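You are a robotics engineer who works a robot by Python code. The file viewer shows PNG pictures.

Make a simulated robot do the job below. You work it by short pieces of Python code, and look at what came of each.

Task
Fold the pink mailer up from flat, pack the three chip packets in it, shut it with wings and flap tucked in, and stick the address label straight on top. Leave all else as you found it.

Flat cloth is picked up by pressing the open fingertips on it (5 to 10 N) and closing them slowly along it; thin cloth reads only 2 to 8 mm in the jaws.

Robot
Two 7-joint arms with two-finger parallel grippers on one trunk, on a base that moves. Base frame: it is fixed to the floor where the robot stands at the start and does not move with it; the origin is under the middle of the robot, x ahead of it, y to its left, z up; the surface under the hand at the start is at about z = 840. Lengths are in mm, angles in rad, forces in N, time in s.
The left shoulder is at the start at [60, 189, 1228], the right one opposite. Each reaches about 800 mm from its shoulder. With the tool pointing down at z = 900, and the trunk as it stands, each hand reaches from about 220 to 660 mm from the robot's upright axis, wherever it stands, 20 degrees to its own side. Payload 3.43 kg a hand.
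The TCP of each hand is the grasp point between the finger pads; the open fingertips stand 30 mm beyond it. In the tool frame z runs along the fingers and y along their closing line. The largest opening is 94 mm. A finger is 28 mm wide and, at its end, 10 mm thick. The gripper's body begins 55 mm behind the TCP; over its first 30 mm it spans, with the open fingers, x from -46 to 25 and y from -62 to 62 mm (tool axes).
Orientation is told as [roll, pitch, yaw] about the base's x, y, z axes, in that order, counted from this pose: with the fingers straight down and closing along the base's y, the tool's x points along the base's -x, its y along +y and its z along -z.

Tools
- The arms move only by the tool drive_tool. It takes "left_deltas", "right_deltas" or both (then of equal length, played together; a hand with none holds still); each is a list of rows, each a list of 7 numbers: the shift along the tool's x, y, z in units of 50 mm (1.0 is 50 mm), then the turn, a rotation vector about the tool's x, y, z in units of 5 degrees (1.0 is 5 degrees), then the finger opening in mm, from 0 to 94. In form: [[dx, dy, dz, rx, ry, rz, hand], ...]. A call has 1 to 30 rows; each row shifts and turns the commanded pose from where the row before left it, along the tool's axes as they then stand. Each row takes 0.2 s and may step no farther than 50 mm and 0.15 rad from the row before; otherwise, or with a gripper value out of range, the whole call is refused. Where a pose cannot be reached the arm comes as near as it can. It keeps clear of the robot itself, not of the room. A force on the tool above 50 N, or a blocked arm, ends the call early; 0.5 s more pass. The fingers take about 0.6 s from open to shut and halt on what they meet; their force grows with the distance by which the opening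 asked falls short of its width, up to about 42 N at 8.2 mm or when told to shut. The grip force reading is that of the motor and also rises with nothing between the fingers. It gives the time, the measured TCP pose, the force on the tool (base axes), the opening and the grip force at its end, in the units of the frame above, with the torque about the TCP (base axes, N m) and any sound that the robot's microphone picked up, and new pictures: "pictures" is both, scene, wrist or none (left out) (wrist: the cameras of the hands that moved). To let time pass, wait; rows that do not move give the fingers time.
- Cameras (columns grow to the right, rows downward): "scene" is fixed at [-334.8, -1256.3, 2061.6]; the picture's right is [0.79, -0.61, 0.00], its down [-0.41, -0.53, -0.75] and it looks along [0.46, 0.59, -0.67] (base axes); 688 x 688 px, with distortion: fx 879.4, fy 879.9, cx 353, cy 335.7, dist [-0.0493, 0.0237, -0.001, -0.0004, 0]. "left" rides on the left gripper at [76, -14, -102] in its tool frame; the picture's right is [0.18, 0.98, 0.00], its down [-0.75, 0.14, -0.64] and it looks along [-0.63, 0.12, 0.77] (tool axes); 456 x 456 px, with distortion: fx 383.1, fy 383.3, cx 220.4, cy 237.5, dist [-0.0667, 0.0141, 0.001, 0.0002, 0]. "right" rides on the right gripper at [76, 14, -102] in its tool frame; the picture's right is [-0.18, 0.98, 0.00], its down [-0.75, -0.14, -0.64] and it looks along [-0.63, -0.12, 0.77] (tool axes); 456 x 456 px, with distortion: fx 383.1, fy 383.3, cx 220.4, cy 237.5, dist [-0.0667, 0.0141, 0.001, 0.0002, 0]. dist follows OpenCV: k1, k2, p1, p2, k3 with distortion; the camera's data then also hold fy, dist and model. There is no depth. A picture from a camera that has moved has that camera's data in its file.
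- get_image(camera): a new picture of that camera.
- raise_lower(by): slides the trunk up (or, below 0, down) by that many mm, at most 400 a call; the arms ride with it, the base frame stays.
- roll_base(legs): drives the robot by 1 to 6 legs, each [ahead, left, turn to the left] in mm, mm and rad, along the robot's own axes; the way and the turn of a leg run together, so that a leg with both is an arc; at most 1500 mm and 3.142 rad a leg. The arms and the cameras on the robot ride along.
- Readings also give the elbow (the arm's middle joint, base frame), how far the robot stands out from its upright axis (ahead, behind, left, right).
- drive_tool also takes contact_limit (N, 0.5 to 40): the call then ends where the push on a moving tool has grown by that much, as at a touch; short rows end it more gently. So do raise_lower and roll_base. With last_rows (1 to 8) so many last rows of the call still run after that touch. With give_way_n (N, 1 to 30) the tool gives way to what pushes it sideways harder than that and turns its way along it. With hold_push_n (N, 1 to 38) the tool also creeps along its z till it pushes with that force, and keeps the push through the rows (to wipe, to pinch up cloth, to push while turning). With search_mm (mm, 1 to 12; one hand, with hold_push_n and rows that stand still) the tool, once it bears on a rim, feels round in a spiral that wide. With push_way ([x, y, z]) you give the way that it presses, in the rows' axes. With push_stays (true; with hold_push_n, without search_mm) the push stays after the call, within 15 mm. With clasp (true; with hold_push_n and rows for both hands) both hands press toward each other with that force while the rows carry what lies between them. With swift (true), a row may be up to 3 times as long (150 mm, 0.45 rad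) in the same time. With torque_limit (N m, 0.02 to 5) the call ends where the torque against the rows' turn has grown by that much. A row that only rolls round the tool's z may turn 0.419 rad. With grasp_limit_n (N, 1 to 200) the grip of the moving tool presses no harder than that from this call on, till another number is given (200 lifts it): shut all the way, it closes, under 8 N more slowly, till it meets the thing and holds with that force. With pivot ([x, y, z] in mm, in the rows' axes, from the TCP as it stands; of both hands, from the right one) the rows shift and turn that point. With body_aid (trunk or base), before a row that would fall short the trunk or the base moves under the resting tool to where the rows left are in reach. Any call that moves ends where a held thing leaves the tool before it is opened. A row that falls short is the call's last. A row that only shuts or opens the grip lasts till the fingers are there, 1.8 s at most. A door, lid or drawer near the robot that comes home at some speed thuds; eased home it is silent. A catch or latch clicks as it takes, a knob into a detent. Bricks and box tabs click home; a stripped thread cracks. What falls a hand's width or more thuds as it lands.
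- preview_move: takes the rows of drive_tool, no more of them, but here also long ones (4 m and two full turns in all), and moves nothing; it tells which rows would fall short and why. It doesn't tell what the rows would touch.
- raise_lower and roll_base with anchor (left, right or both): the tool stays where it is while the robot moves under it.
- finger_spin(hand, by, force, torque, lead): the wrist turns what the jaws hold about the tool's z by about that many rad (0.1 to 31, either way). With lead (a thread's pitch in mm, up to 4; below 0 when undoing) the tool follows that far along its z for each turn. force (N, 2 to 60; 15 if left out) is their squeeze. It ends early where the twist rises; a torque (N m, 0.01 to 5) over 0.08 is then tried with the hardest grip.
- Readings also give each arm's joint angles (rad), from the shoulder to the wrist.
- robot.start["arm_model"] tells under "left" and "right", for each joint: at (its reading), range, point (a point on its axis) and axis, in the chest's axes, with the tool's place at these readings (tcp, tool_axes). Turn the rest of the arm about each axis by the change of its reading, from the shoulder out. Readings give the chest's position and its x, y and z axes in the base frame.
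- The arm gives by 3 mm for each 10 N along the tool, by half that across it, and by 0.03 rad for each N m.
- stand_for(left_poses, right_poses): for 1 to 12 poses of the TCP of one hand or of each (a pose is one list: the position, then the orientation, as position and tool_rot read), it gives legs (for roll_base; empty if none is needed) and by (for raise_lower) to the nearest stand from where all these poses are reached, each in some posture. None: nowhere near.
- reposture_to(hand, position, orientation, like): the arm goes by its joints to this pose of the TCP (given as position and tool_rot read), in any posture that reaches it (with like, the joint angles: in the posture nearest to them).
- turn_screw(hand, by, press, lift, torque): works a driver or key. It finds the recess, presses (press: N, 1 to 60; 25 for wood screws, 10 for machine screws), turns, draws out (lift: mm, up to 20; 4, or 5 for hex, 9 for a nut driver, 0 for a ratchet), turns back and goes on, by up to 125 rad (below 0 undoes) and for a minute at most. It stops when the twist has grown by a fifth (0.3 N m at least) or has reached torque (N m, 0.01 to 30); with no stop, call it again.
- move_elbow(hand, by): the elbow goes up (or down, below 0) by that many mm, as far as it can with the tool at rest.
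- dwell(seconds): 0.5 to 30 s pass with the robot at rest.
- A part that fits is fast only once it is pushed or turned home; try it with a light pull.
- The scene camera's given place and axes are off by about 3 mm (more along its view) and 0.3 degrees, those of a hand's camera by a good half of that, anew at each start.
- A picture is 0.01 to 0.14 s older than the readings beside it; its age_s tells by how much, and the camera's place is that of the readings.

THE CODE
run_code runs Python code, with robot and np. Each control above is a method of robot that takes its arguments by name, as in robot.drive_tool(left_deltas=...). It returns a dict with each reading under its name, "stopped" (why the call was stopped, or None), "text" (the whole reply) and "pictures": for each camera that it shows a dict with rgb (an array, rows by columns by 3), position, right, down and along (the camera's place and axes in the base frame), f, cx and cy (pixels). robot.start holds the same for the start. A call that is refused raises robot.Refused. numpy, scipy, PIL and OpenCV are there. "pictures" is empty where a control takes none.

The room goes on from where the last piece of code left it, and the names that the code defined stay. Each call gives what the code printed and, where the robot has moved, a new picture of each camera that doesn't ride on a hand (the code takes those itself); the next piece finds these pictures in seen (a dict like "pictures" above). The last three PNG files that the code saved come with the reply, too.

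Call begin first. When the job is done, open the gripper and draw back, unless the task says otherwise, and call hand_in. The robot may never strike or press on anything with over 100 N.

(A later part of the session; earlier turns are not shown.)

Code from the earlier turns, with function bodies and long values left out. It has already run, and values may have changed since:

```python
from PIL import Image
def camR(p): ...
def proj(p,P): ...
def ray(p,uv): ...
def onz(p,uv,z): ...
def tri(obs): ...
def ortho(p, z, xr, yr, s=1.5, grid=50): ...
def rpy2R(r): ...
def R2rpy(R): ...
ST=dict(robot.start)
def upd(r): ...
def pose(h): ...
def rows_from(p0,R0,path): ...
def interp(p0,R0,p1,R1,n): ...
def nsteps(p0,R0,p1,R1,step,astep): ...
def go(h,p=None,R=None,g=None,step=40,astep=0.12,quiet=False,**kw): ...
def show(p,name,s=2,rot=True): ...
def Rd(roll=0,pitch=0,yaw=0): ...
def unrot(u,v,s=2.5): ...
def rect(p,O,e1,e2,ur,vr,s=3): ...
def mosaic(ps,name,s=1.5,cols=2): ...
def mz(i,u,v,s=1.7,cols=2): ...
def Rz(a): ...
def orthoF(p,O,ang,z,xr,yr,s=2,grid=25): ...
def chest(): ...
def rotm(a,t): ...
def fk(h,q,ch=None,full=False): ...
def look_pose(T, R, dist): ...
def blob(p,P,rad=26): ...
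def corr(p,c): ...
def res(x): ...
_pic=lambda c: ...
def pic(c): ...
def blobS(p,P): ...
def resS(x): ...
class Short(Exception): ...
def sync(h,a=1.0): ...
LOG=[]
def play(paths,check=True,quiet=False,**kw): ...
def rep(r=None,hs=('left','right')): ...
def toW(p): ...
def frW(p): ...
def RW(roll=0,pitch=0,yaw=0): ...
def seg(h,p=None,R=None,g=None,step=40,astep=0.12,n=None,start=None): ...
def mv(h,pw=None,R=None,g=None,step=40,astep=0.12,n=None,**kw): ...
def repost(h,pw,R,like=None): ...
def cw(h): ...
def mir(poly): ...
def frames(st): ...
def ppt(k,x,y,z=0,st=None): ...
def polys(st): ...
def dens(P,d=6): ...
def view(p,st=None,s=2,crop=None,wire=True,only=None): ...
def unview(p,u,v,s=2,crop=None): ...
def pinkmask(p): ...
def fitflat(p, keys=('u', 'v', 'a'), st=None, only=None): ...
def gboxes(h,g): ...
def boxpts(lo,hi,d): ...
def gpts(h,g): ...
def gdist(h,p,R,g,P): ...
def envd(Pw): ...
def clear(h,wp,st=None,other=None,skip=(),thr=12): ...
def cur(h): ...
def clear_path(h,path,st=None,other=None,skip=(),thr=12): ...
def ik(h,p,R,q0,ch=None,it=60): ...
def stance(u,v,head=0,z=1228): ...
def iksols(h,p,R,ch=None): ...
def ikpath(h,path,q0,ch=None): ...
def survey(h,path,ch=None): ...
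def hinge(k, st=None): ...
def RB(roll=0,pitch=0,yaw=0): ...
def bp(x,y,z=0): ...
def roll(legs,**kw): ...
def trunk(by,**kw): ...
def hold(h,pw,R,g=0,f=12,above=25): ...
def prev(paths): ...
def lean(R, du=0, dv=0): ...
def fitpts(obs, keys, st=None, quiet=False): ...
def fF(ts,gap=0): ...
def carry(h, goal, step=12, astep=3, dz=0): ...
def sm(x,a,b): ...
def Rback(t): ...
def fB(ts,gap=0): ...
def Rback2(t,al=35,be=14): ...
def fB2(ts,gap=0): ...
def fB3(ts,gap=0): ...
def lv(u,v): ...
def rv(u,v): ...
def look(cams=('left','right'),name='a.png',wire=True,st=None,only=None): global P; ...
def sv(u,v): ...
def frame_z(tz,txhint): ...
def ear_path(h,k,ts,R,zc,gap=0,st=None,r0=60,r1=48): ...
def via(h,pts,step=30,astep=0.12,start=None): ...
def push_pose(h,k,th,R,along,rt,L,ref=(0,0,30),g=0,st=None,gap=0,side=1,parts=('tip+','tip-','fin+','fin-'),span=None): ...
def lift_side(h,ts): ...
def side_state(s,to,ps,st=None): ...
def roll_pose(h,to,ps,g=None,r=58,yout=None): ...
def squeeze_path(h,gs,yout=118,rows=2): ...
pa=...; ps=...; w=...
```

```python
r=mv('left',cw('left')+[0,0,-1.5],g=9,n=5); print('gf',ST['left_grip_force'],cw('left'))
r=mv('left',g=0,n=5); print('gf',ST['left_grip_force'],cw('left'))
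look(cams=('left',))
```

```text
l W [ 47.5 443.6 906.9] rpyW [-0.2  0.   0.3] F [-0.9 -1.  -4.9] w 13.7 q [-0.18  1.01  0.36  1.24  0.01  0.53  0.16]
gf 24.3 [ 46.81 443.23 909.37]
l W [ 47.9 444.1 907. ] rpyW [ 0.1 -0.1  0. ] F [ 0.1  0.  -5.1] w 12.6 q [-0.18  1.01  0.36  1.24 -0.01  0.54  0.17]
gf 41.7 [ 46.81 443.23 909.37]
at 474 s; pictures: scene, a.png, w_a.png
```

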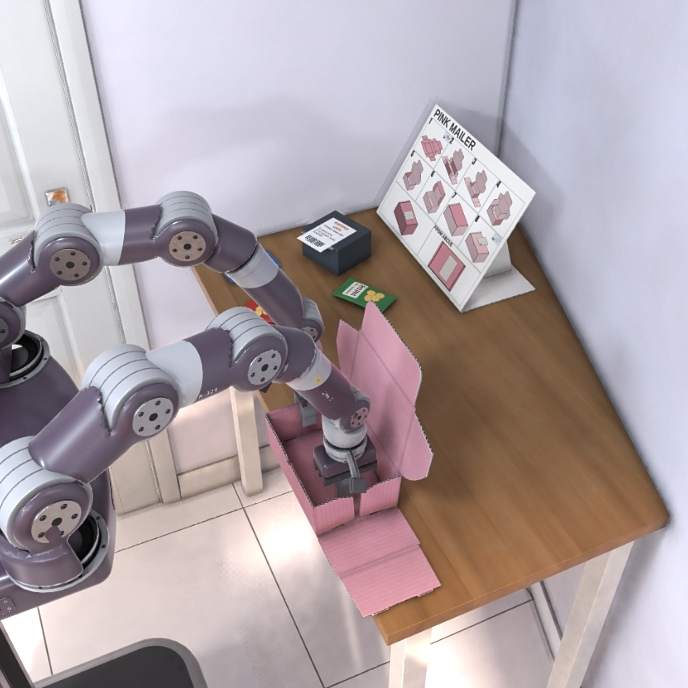

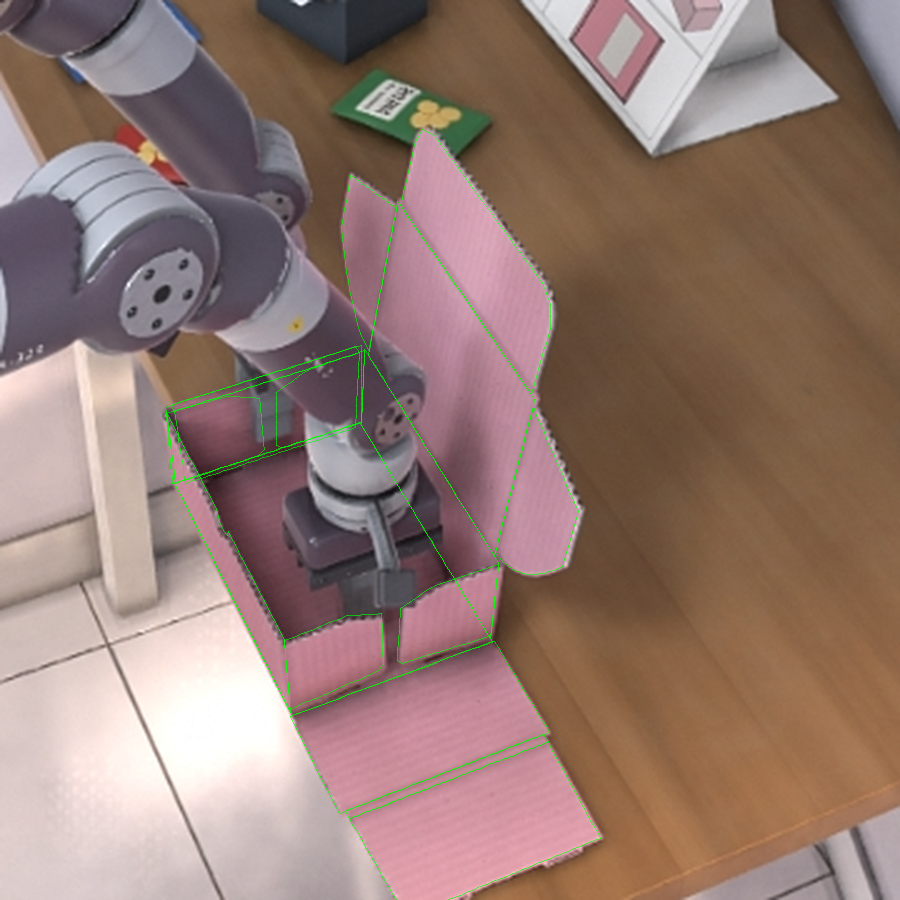

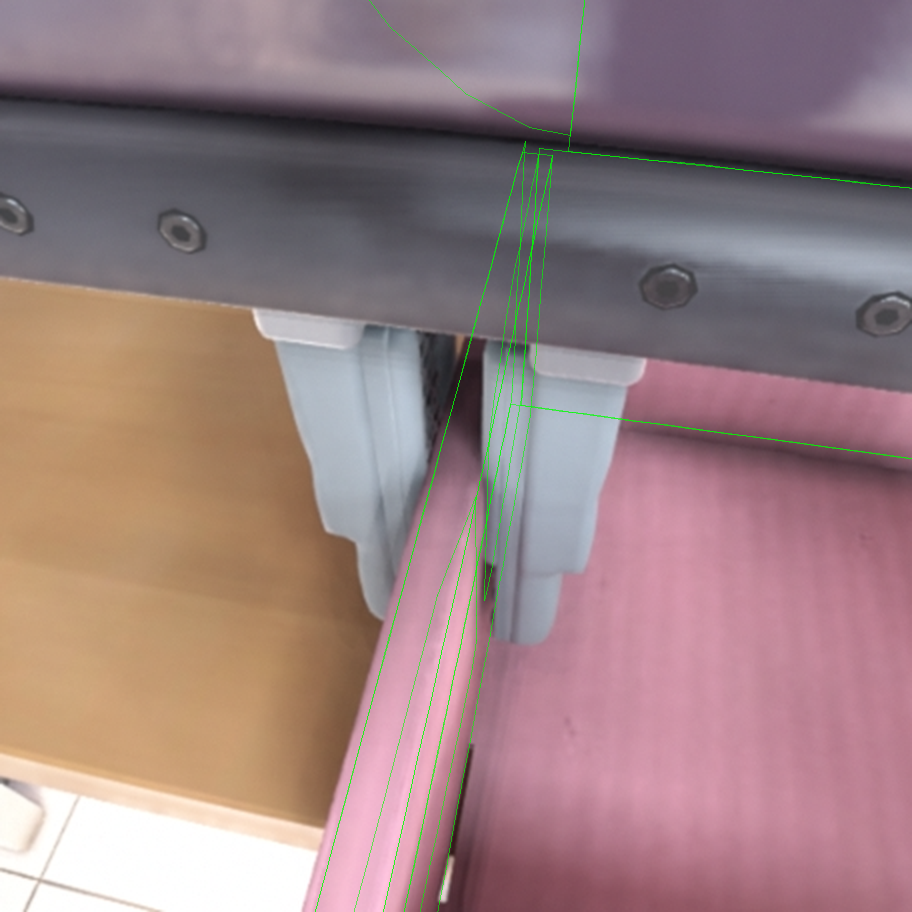

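```python
print([l for t in LOG for l in t.split('\n') if 'sound' in l or 'click' in l or 'hear' in l])
for dz in(-3,-3):
    r=mv('left',cw('left')+[0,0,dz],n=3); print('gf',ST['left_grip_force'],cw('left'))
r=mv('left',g=11,n=4); print('gf',ST['left_grip_force'])
r=mv('left',g=15,n=4); print('gf',ST['left_grip_force'])
r=mv('left',g=20,n=4); print('gf',ST['left_grip_force'])
look(cams=('left',))
```

```text
[]
l W [ 47.1 442.7 907.3] rpyW [-0.1 -0.1  0.1] F [1.  2.5 1. ] w 12.6 q [-0.18  1.01  0.36  1.23 -0.01  0.53  0.18]
gf 42.0 [ 46.81 443.23 906.37]
l W [ 47.1 442.7 907.3] rpyW [ 0.1 -0.1  0. ] F [1.2 4.  6.8] w 12.6 q [-0.18  1.02  0.36  1.23 -0.01  0.54  0.18]
gf 41.5 [ 46.81 443.23 903.37]
l W [ 47.2 443.  907.3] rpyW [-0.1 -0.1  0. ] F [-0.4  0.4  1.4] w 13.4 q [-0.18  1.01  0.36  1.23 -0.    0.54  0.17]
gf 10.4
l W [ 47.3 442.5 906.8] rpyW [-0.1  0.   0. ] F [-0.  -2.1  0.6] w 15.7 q [-0.18  1.01  0.36  1.23  0.    0.53  0.16]
gf 2.8
l W [ 47.1 443.  906.5] rpyW [ 0.3 -0.2  0.1] F [ 0.2 -0.1 -0.3] w 19.7 q [-0.19  1.01  0.36  1.23 -0.01  0.53  0.18]
gf 0.7
at 479 s; pictures: scene, a.png, w_a.png
```

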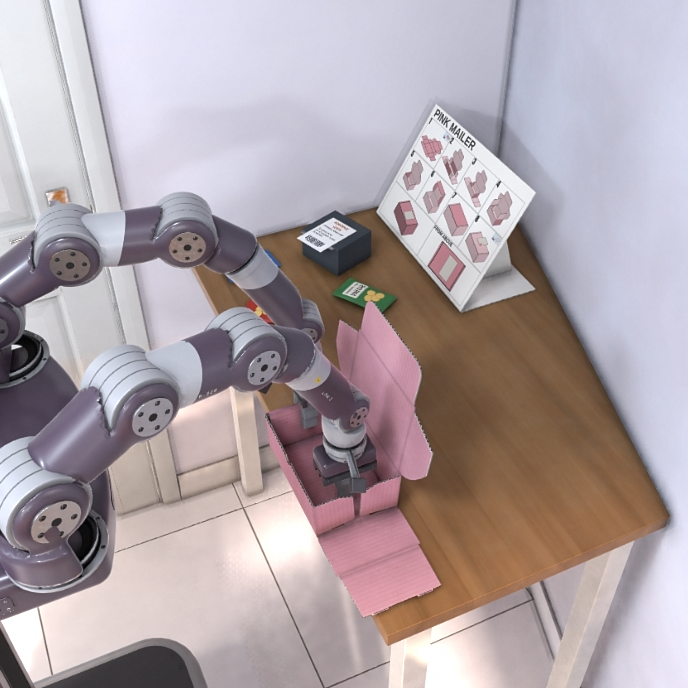

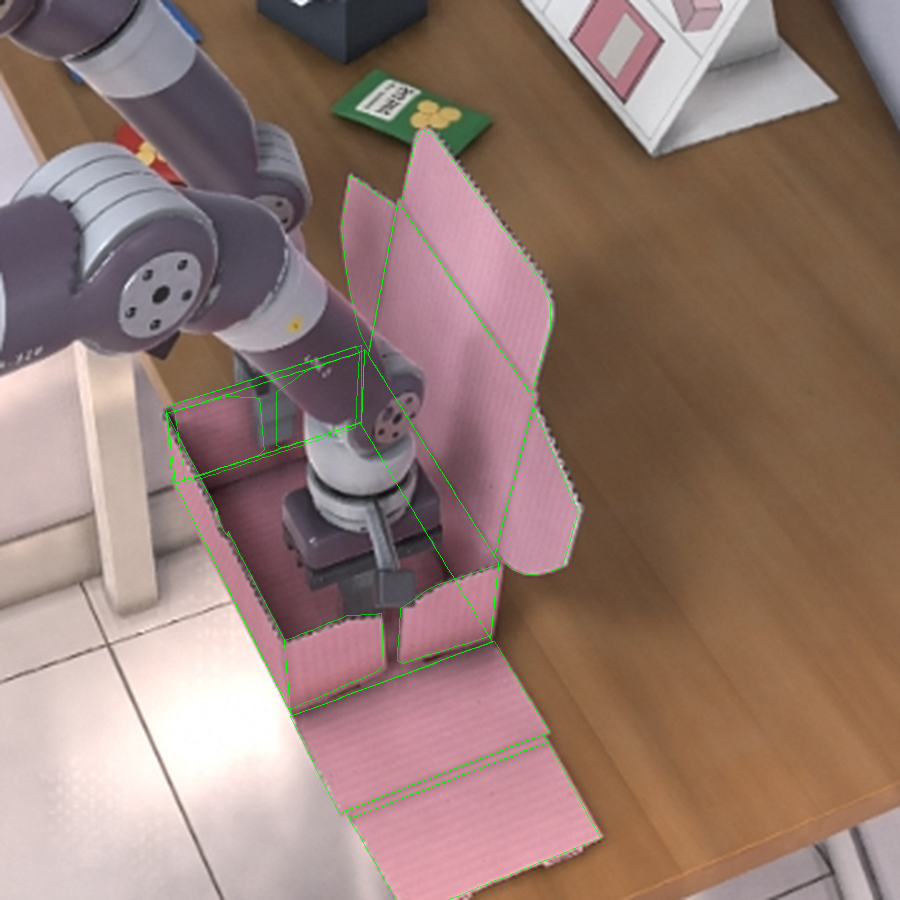

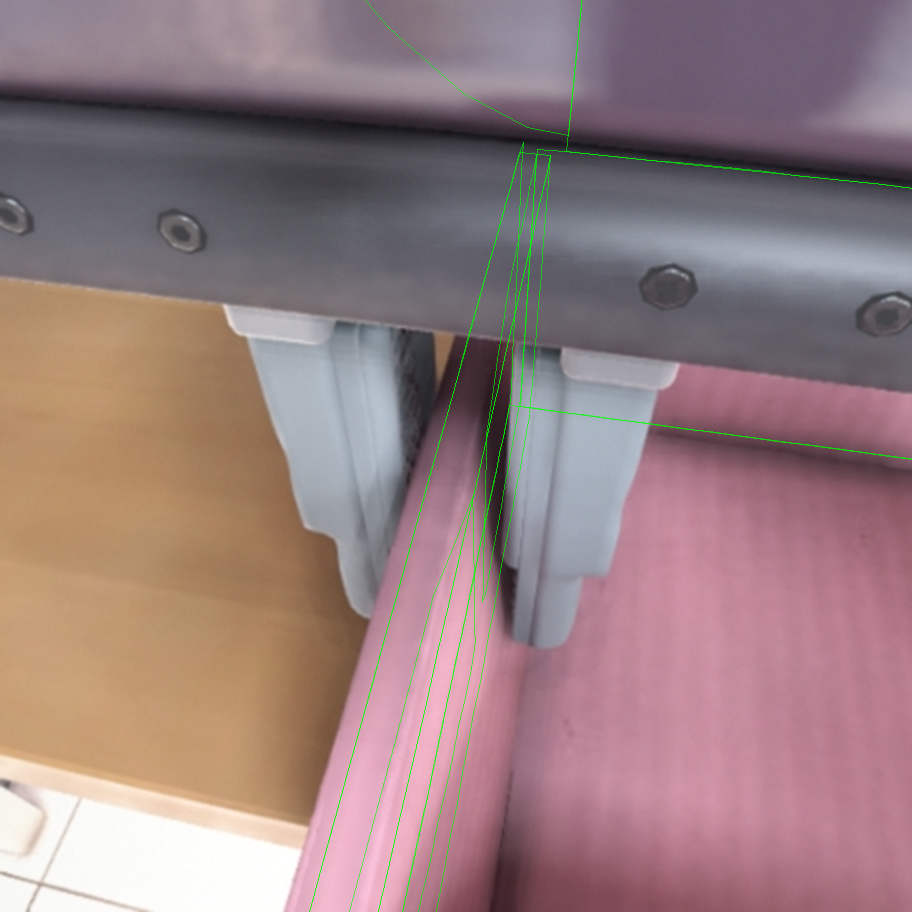

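```python
r=mv('left',[47,443.2,908.5],g=16,n=3); print('gf',ST['left_grip_force'])
r=mv('left',g=10,n=5); print('gf',ST['left_grip_force'])
Q1=pic('left')
c=cw('left')
for i in range(1,7):
    r=mv('left',c+[0,0,-2.0*i],n=3); print('gf',ST['left_grip_force'],cw('left'))
    if ST['left_force'][2]>16: break
Q2=pic('left')
def zoom(ps,box,s,name='a.png'):
    ims=[view(p,None,s,box,False) for p in ps]; M=Image.new('RGB',(ims[0].width*len(ims),ims[0].height))
    for i,im in enumerate(ims): M.paste(im,(i*im.width,0))
    M.save(name)
zoom([Q1,Q2],(130,256,300,456),5)
```

```text
l W [ 47.1 443.3 906.4] rpyW [ 0.1 -0.2  0.1] F [ 1.9 -0.9  0.6] w 16.3 q [-0.18  1.01  0.37  1.23 -0.01  0.53  0.17]
gf 2.3
l W [ 46.4 443.7 907.4] rpyW [0.1 0.1 0.2] F [ 2.3 -1.9  0.6] w 13.2 q [-0.18  1.01  0.36  1.23 -0.    0.54  0.17]
gf 19.0
l W [ 46.4 443.8 907.4] rpyW [0.3 0.1 0.3] F [4.  2.4 4.9] w 13.0 q [-0.19  1.01  0.36  1.23 -0.01  0.54  0.18]
gf 19.2 [ 47.02 443.22 905.76]
l W [ 46.4 443.8 907.4] rpyW [0.3 0.1 0.3] F [1.6 3.3 9.4] w 13.0 q [-0.18  1.02  0.36  1.23 -0.01  0.54  0.18]
gf 18.5 [ 47.02 443.22 903.76]
l W [ 46.4 443.8 907.2] rpyW [0.3 0.  0.3] F [ 0.3  3.1 17.8] w 13.1 q [-0.18  1.02  0.36  1.23 -0.01  0.54  0.18]
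gf 19.1 [ 47.02 443.22 901.76]
at 483 s; pictures: scene, a.png
```

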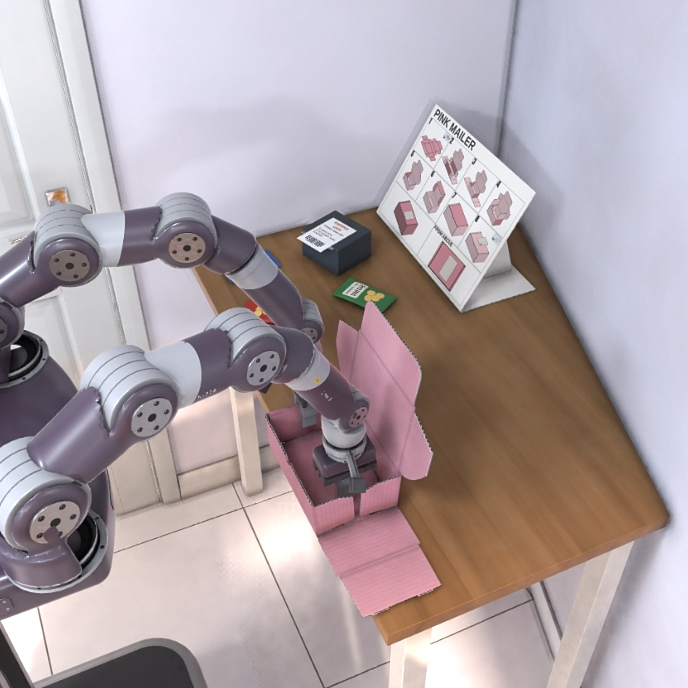

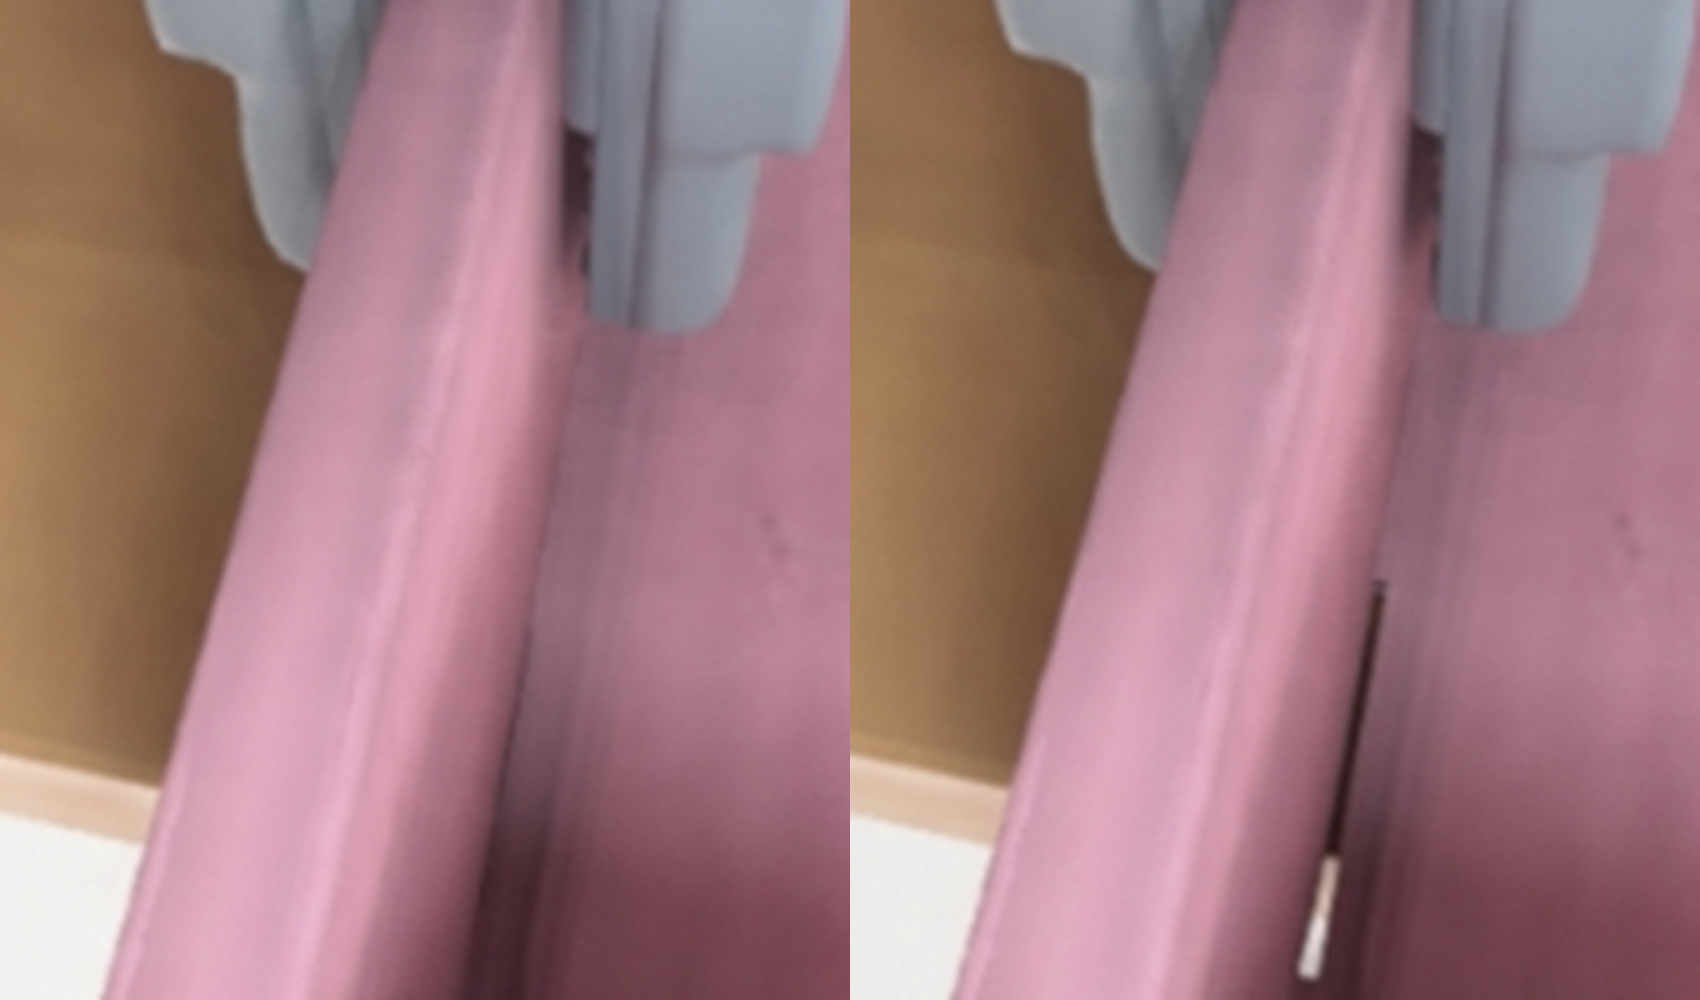

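```python
r=mv('left',cw('left')+[0,0,4.5],n=3)
mv('right',cw('right')+[0,0,8],quiet=True); mv('right',cw('right')+[0,0,75],quiet=True)
R=RB(0,-15,90)
mv('right',bp(0,-45,115),R,g=80)
Q1=pic('right')
view(Q1,None,3.5,(60,130,456,456),False).save('a.png')
```

```text
l W [ 46.3 443.7 907. ] rpyW [0.3 0.  0.2] F [3.1 2.4 7.1] w 13.1 q [-0.19  1.01  0.36  1.23 -0.01  0.54  0.18]
r W [ 47.5 288.6 953.9] rpyW [  0.  -14.8  90.1] F [-0.5 -1.3 -0.5] w 79.9 q [-0.19  0.85  0.46  1.25  0.47  0.59 -1.76]
at 487 s; pictures: scene, a.png
```

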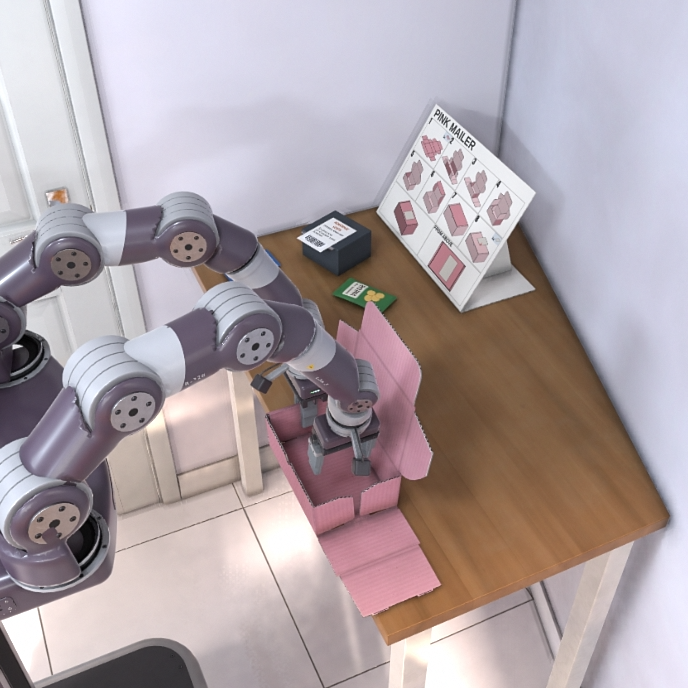

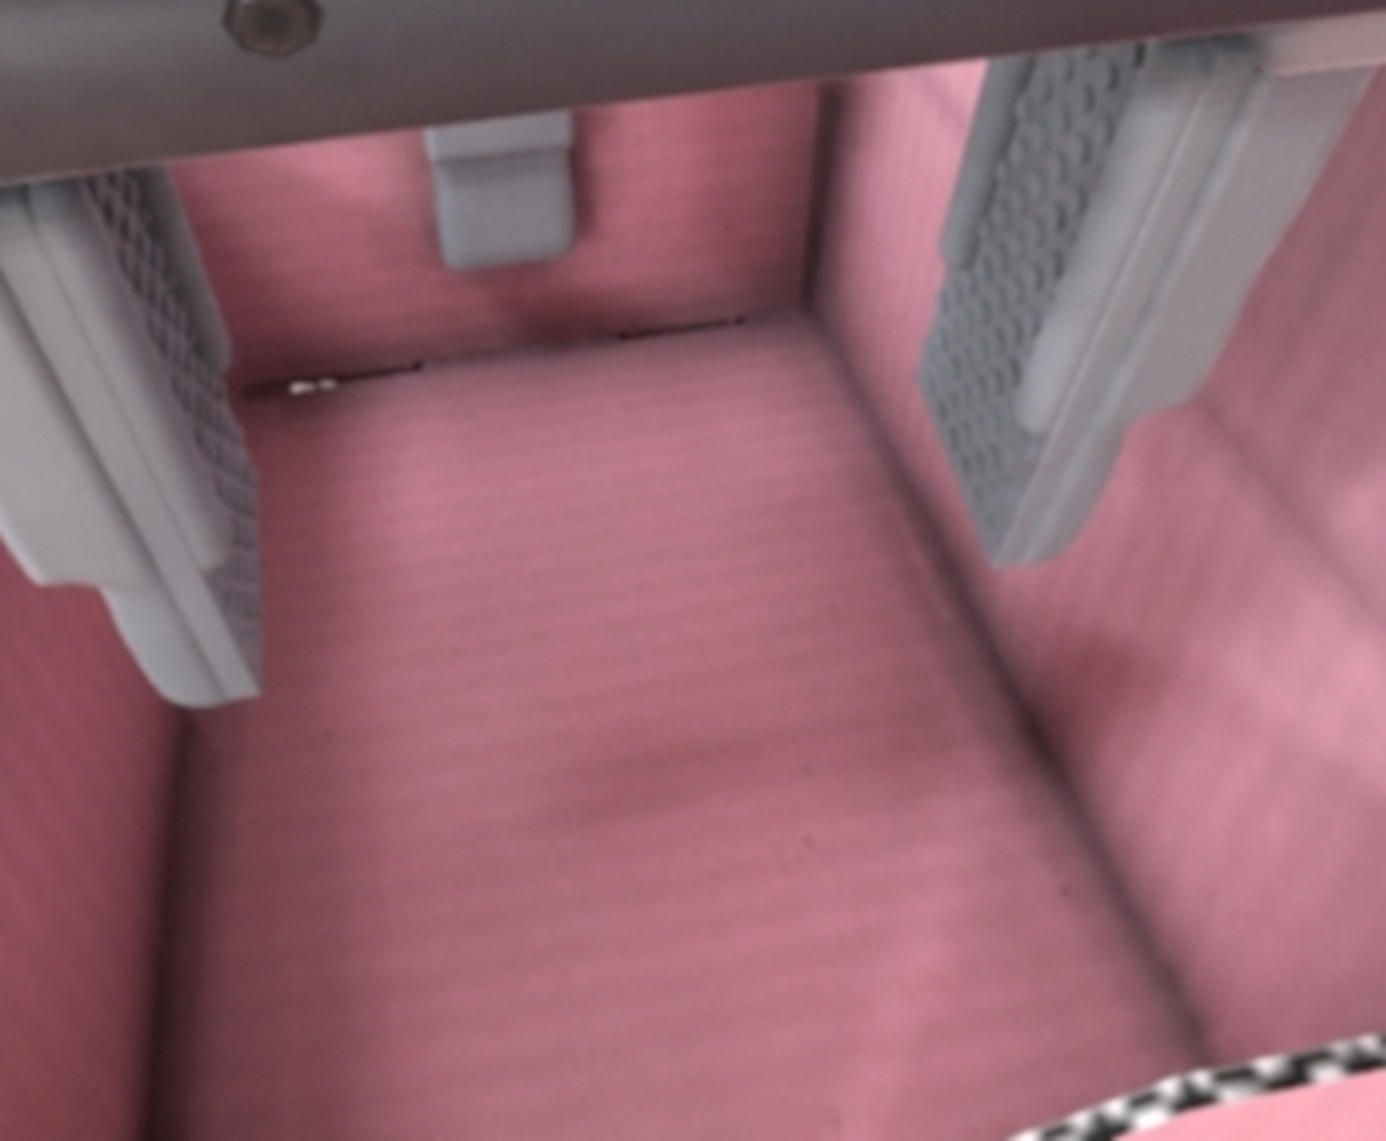

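```python
r=mv('left',cw('left')+[0,0,-2],g=13.5,n=4); print('gf',ST['left_grip_force'])
Q1=pic('right');Q3=pic('left')
r=mv('left',g=20,n=4); print('gf',ST['left_grip_force'])
Q2=pic('right');Q4=pic('left')
zoom([Q1,Q2],(110,150,310,270),4.5); zoom([Q3,Q4],(130,256,300,456),4,'b.png')
```

```text
l W [ 47.4 441.5 903.2] rpyW [0.3 0.3 0.2] F [0.5 0.2 3.5] w 13.8 q [-0.18  1.02  0.36  1.23 -0.01  0.53  0.17]
gf 3.7
l W [ 46.5 443.1 900.9] rpyW [0.3 0.3 0.2] F [0.1 0.3 0.2] w 19.7 q [-0.18  1.02  0.37  1.23 -0.    0.53  0.17]
gf 0.0
at 490 s; pictures: scene, a.png, b.png
```

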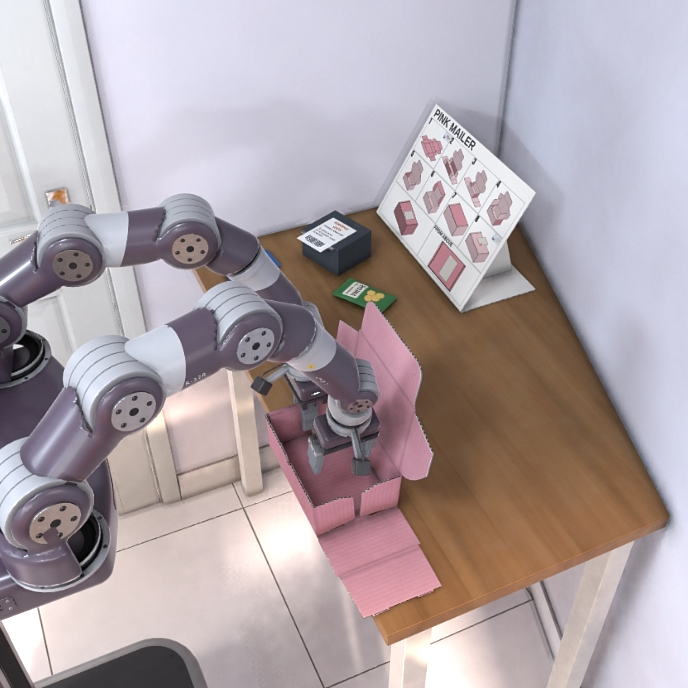

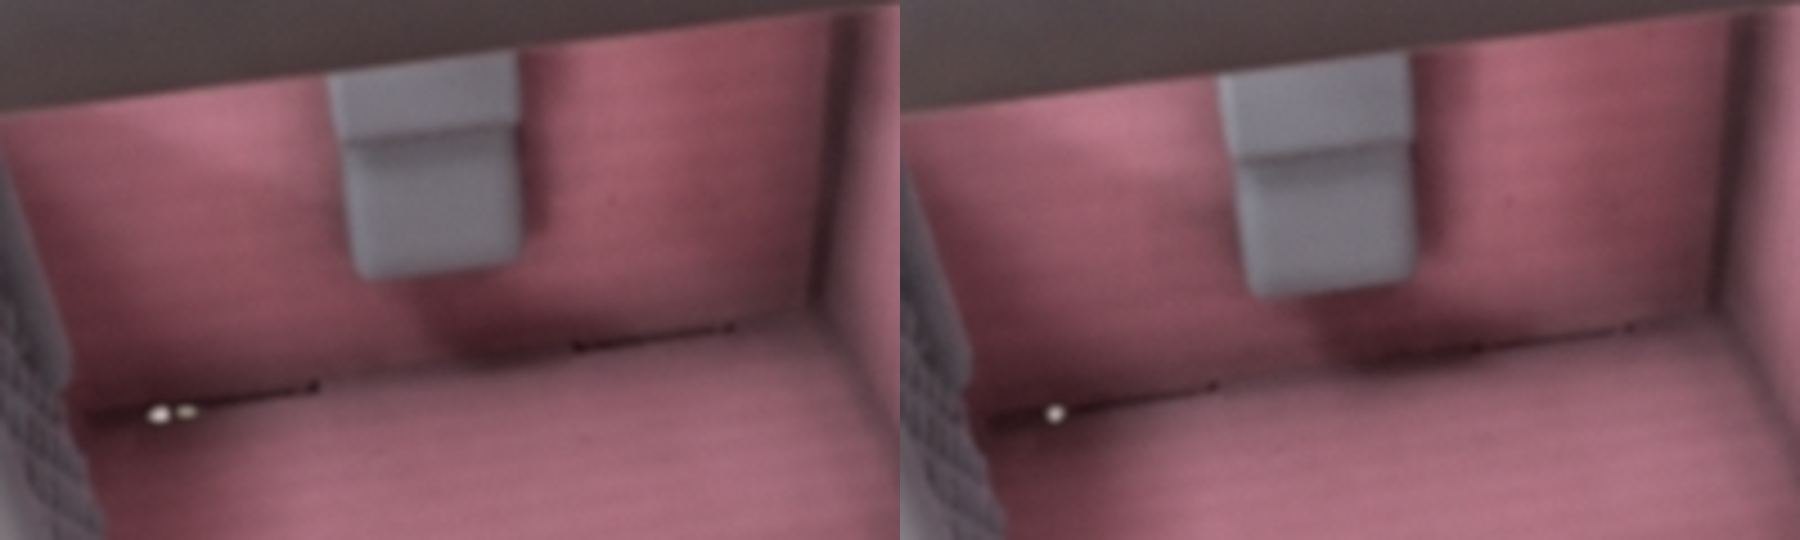

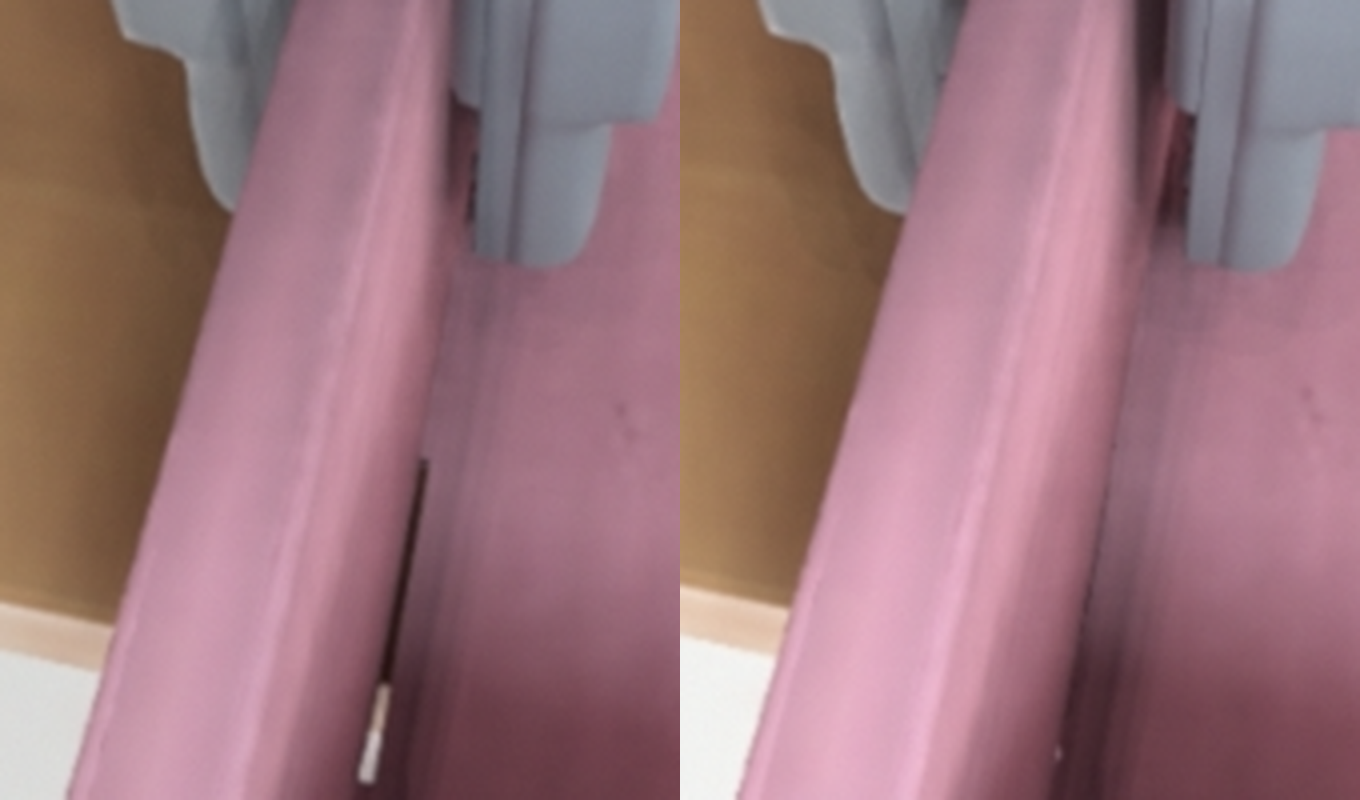

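```python
r=mv('left',[47,442.8,906],g=20,n=2,quiet=True)
r=mv('left',g=12.5,n=4); print('gf',ST['left_grip_force'])
c=cw('left')
for i in range(1,5):
    r=mv('left',c+[0,0,-2.5*i],n=2); print('gf',ST['left_grip_force'])
    if ST['left_force'][2]>12: break
r=mv('left',g=44,n=5)
mv('left',[47,443,960],step=15)
robot.dwell(seconds=2)
Q2=pic('right');Q4=pic('left')
zoom([Q2],(110,150,310,270),6); view(Q4,None,2.2).save('b.png')
print([l for t in LOG for l in t.split('\n') if 'sound' in l or 'click' in l or 'hear' in l])
```

```text
l W [ 46.4 443.2 903.9] rpyW [-0.2  0.2  0.1] F [ 0.3  0.3 -0.3] w 13.8 q [-0.18  1.01  0.37  1.24  0.    0.53  0.17]
gf 4.4
l W [ 46.2 443.2 903.7] rpyW [-0.2  0.2  0.1] F [-1.1 -1.5  3.9] w 13.8 q [-0.18  1.01  0.37  1.24  0.    0.53  0.17]
gf 5.1
l W [ 46.1 443.3 903.6] rpyW [-0.1  0.   0.1] F [ 0.6 -1.2  6.9] w 13.9 q [-0.18  1.01  0.37  1.23  0.    0.52  0.17]
gf 5.5
l W [ 46.1 442.4 899.7] rpyW [0.  0.1 0.1] F [-1.8 -0.3  6.2] w 13.9 q [-0.18  1.02  0.37  1.23  0.    0.52  0.17]
gf 5.9
l W [ 46.8 442.8 896.8] rpyW [-0.1  0.   0.1] F [-1.6 -0.3  6.8] w 13.9 q [-0.18  1.03  0.37  1.22  0.    0.52  0.17]
gf 6.3
l W [ 46.9 442.8 896.6] rpyW [-0.1  0.2  0.1] F [-0.1  0.2  0.5] w 43.7 q [-0.18  1.03  0.37  1.22  0.    0.52  0.17]
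l W [ 45.6 444.4 959.1] rpyW [-0.1  0.1  0.1] F [-0.4  0.6 -0.1] w 43.7 q [-0.18  0.86  0.36  1.32  0.    0.59  0.16]
[]
at 499 s; pictures: scene, a.png, b.png
```

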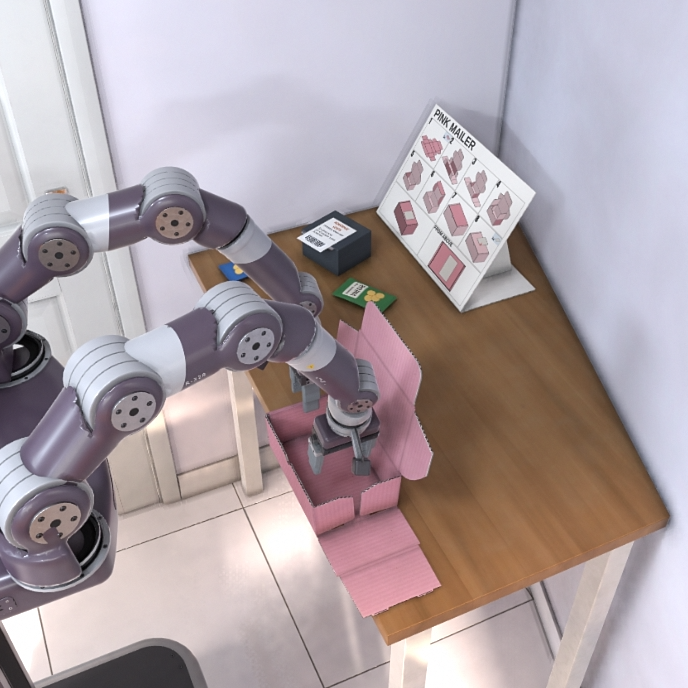

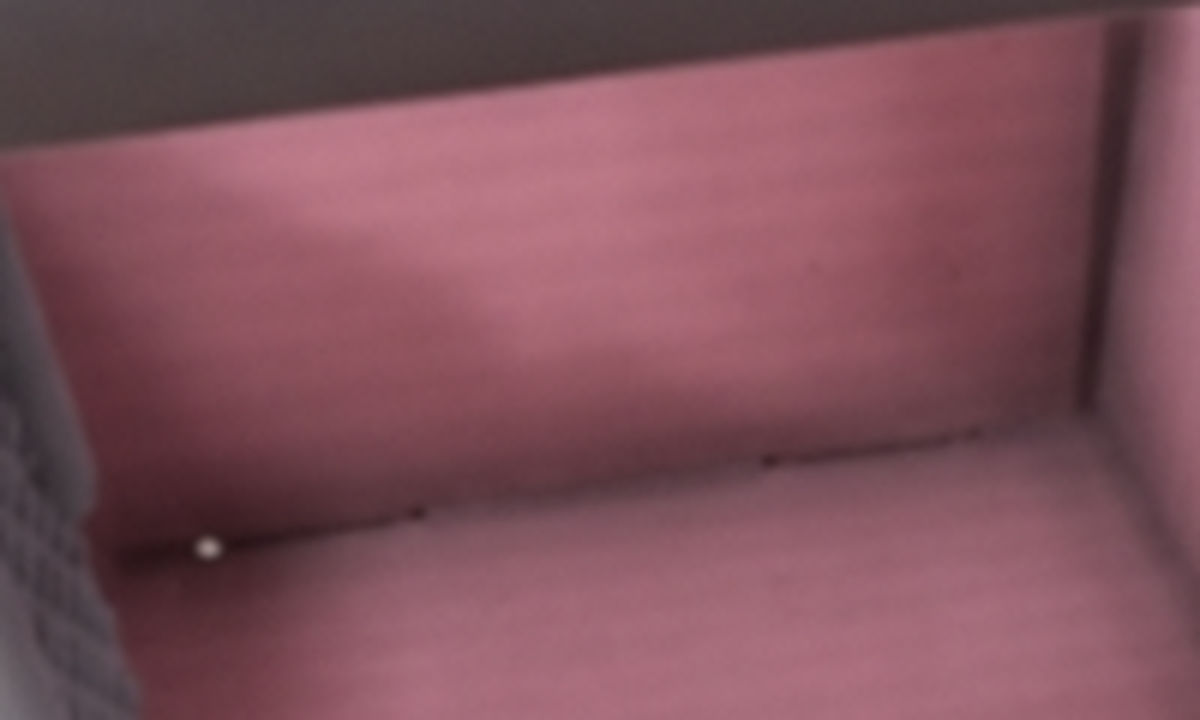

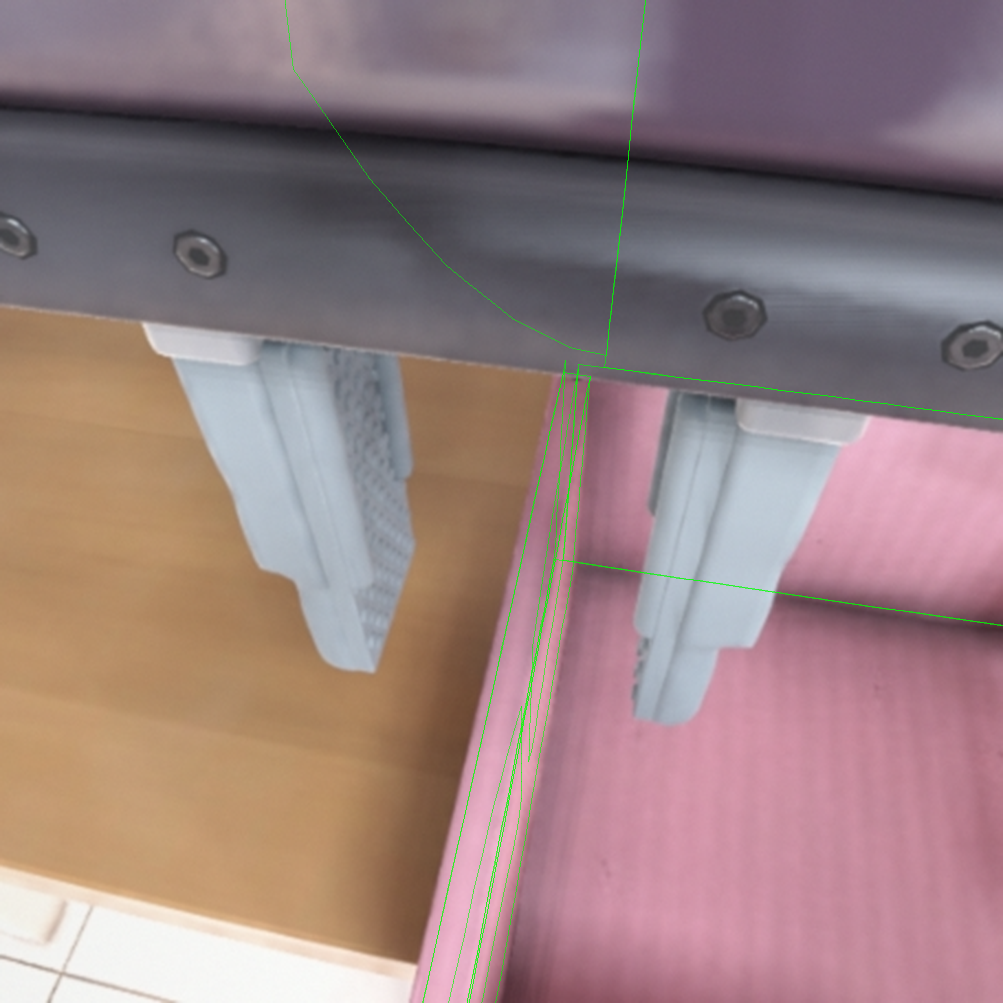

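```python
BX=side_state(1,89.5,180)
mv('right',[20,200,1020],RB(0,0,60),g=0,quiet=True); mv('right',[10,45,1040],RW(0,0,0),quiet=True)
mv('left',[47,443,985],quiet=True); mv('left',bp(0,-15,140),RB(0,0,0),g=94,quiet=True)
hold('left',bp(0,-15,0),RB(0,0,0),g=94,f=20)
ts=list(range(-10,85,5)); pl=lift_side('right',ts)
print(clear_path('right',pl,[dict(BX,oR=max(t,0)) for t in ts],cur('left')))
repost('right',[-10,66,1000],pl[0][1],[0.4,0.44,0.9,1.85,-0.55,-1.0,0.1])
s0=toW(pl[0][0])
ap=via('right',[([-72,146,930],),([-72,s0[1],s0[2]],)]); print(clear_path('right',ap))
play({'right':ap})
look()
```

```text
l W [ 47.7 316.7 872.1] rpyW [0.1 0.  0. ] F [-5.5  0.9 20.4] w 93.6 q [-0.43  1.2   0.28  1.01  0.    0.66  0.41]
{'oR': (0.6, 5, 'tip+'), 'table': (10.8, 0, ''), 'sR': (3.9, 18, 'fin+'), 'iR': (9.1, 18, 'fin+')}
r W [  -8.9   65.8 1000.5] rpyW [  8.6 -55.2  -2.1] F [-0.5 -0.2 -0.1] w 0.0 q [ 0.43  0.42  0.87  1.9  -0.54 -1.01  0.07]
{'oR': (10.1, 7, 'tip-')}
r W [-71.6 160.2 822.7] rpyW [  8.8 -55.6  -2.3] F [0.3 0.1 0.4] w 0.0 q [ 0.05  1.02  1.14  1.41 -0.15 -1.41  0.03]
at 516 s; pictures: scene, a.png, w_a.png
```

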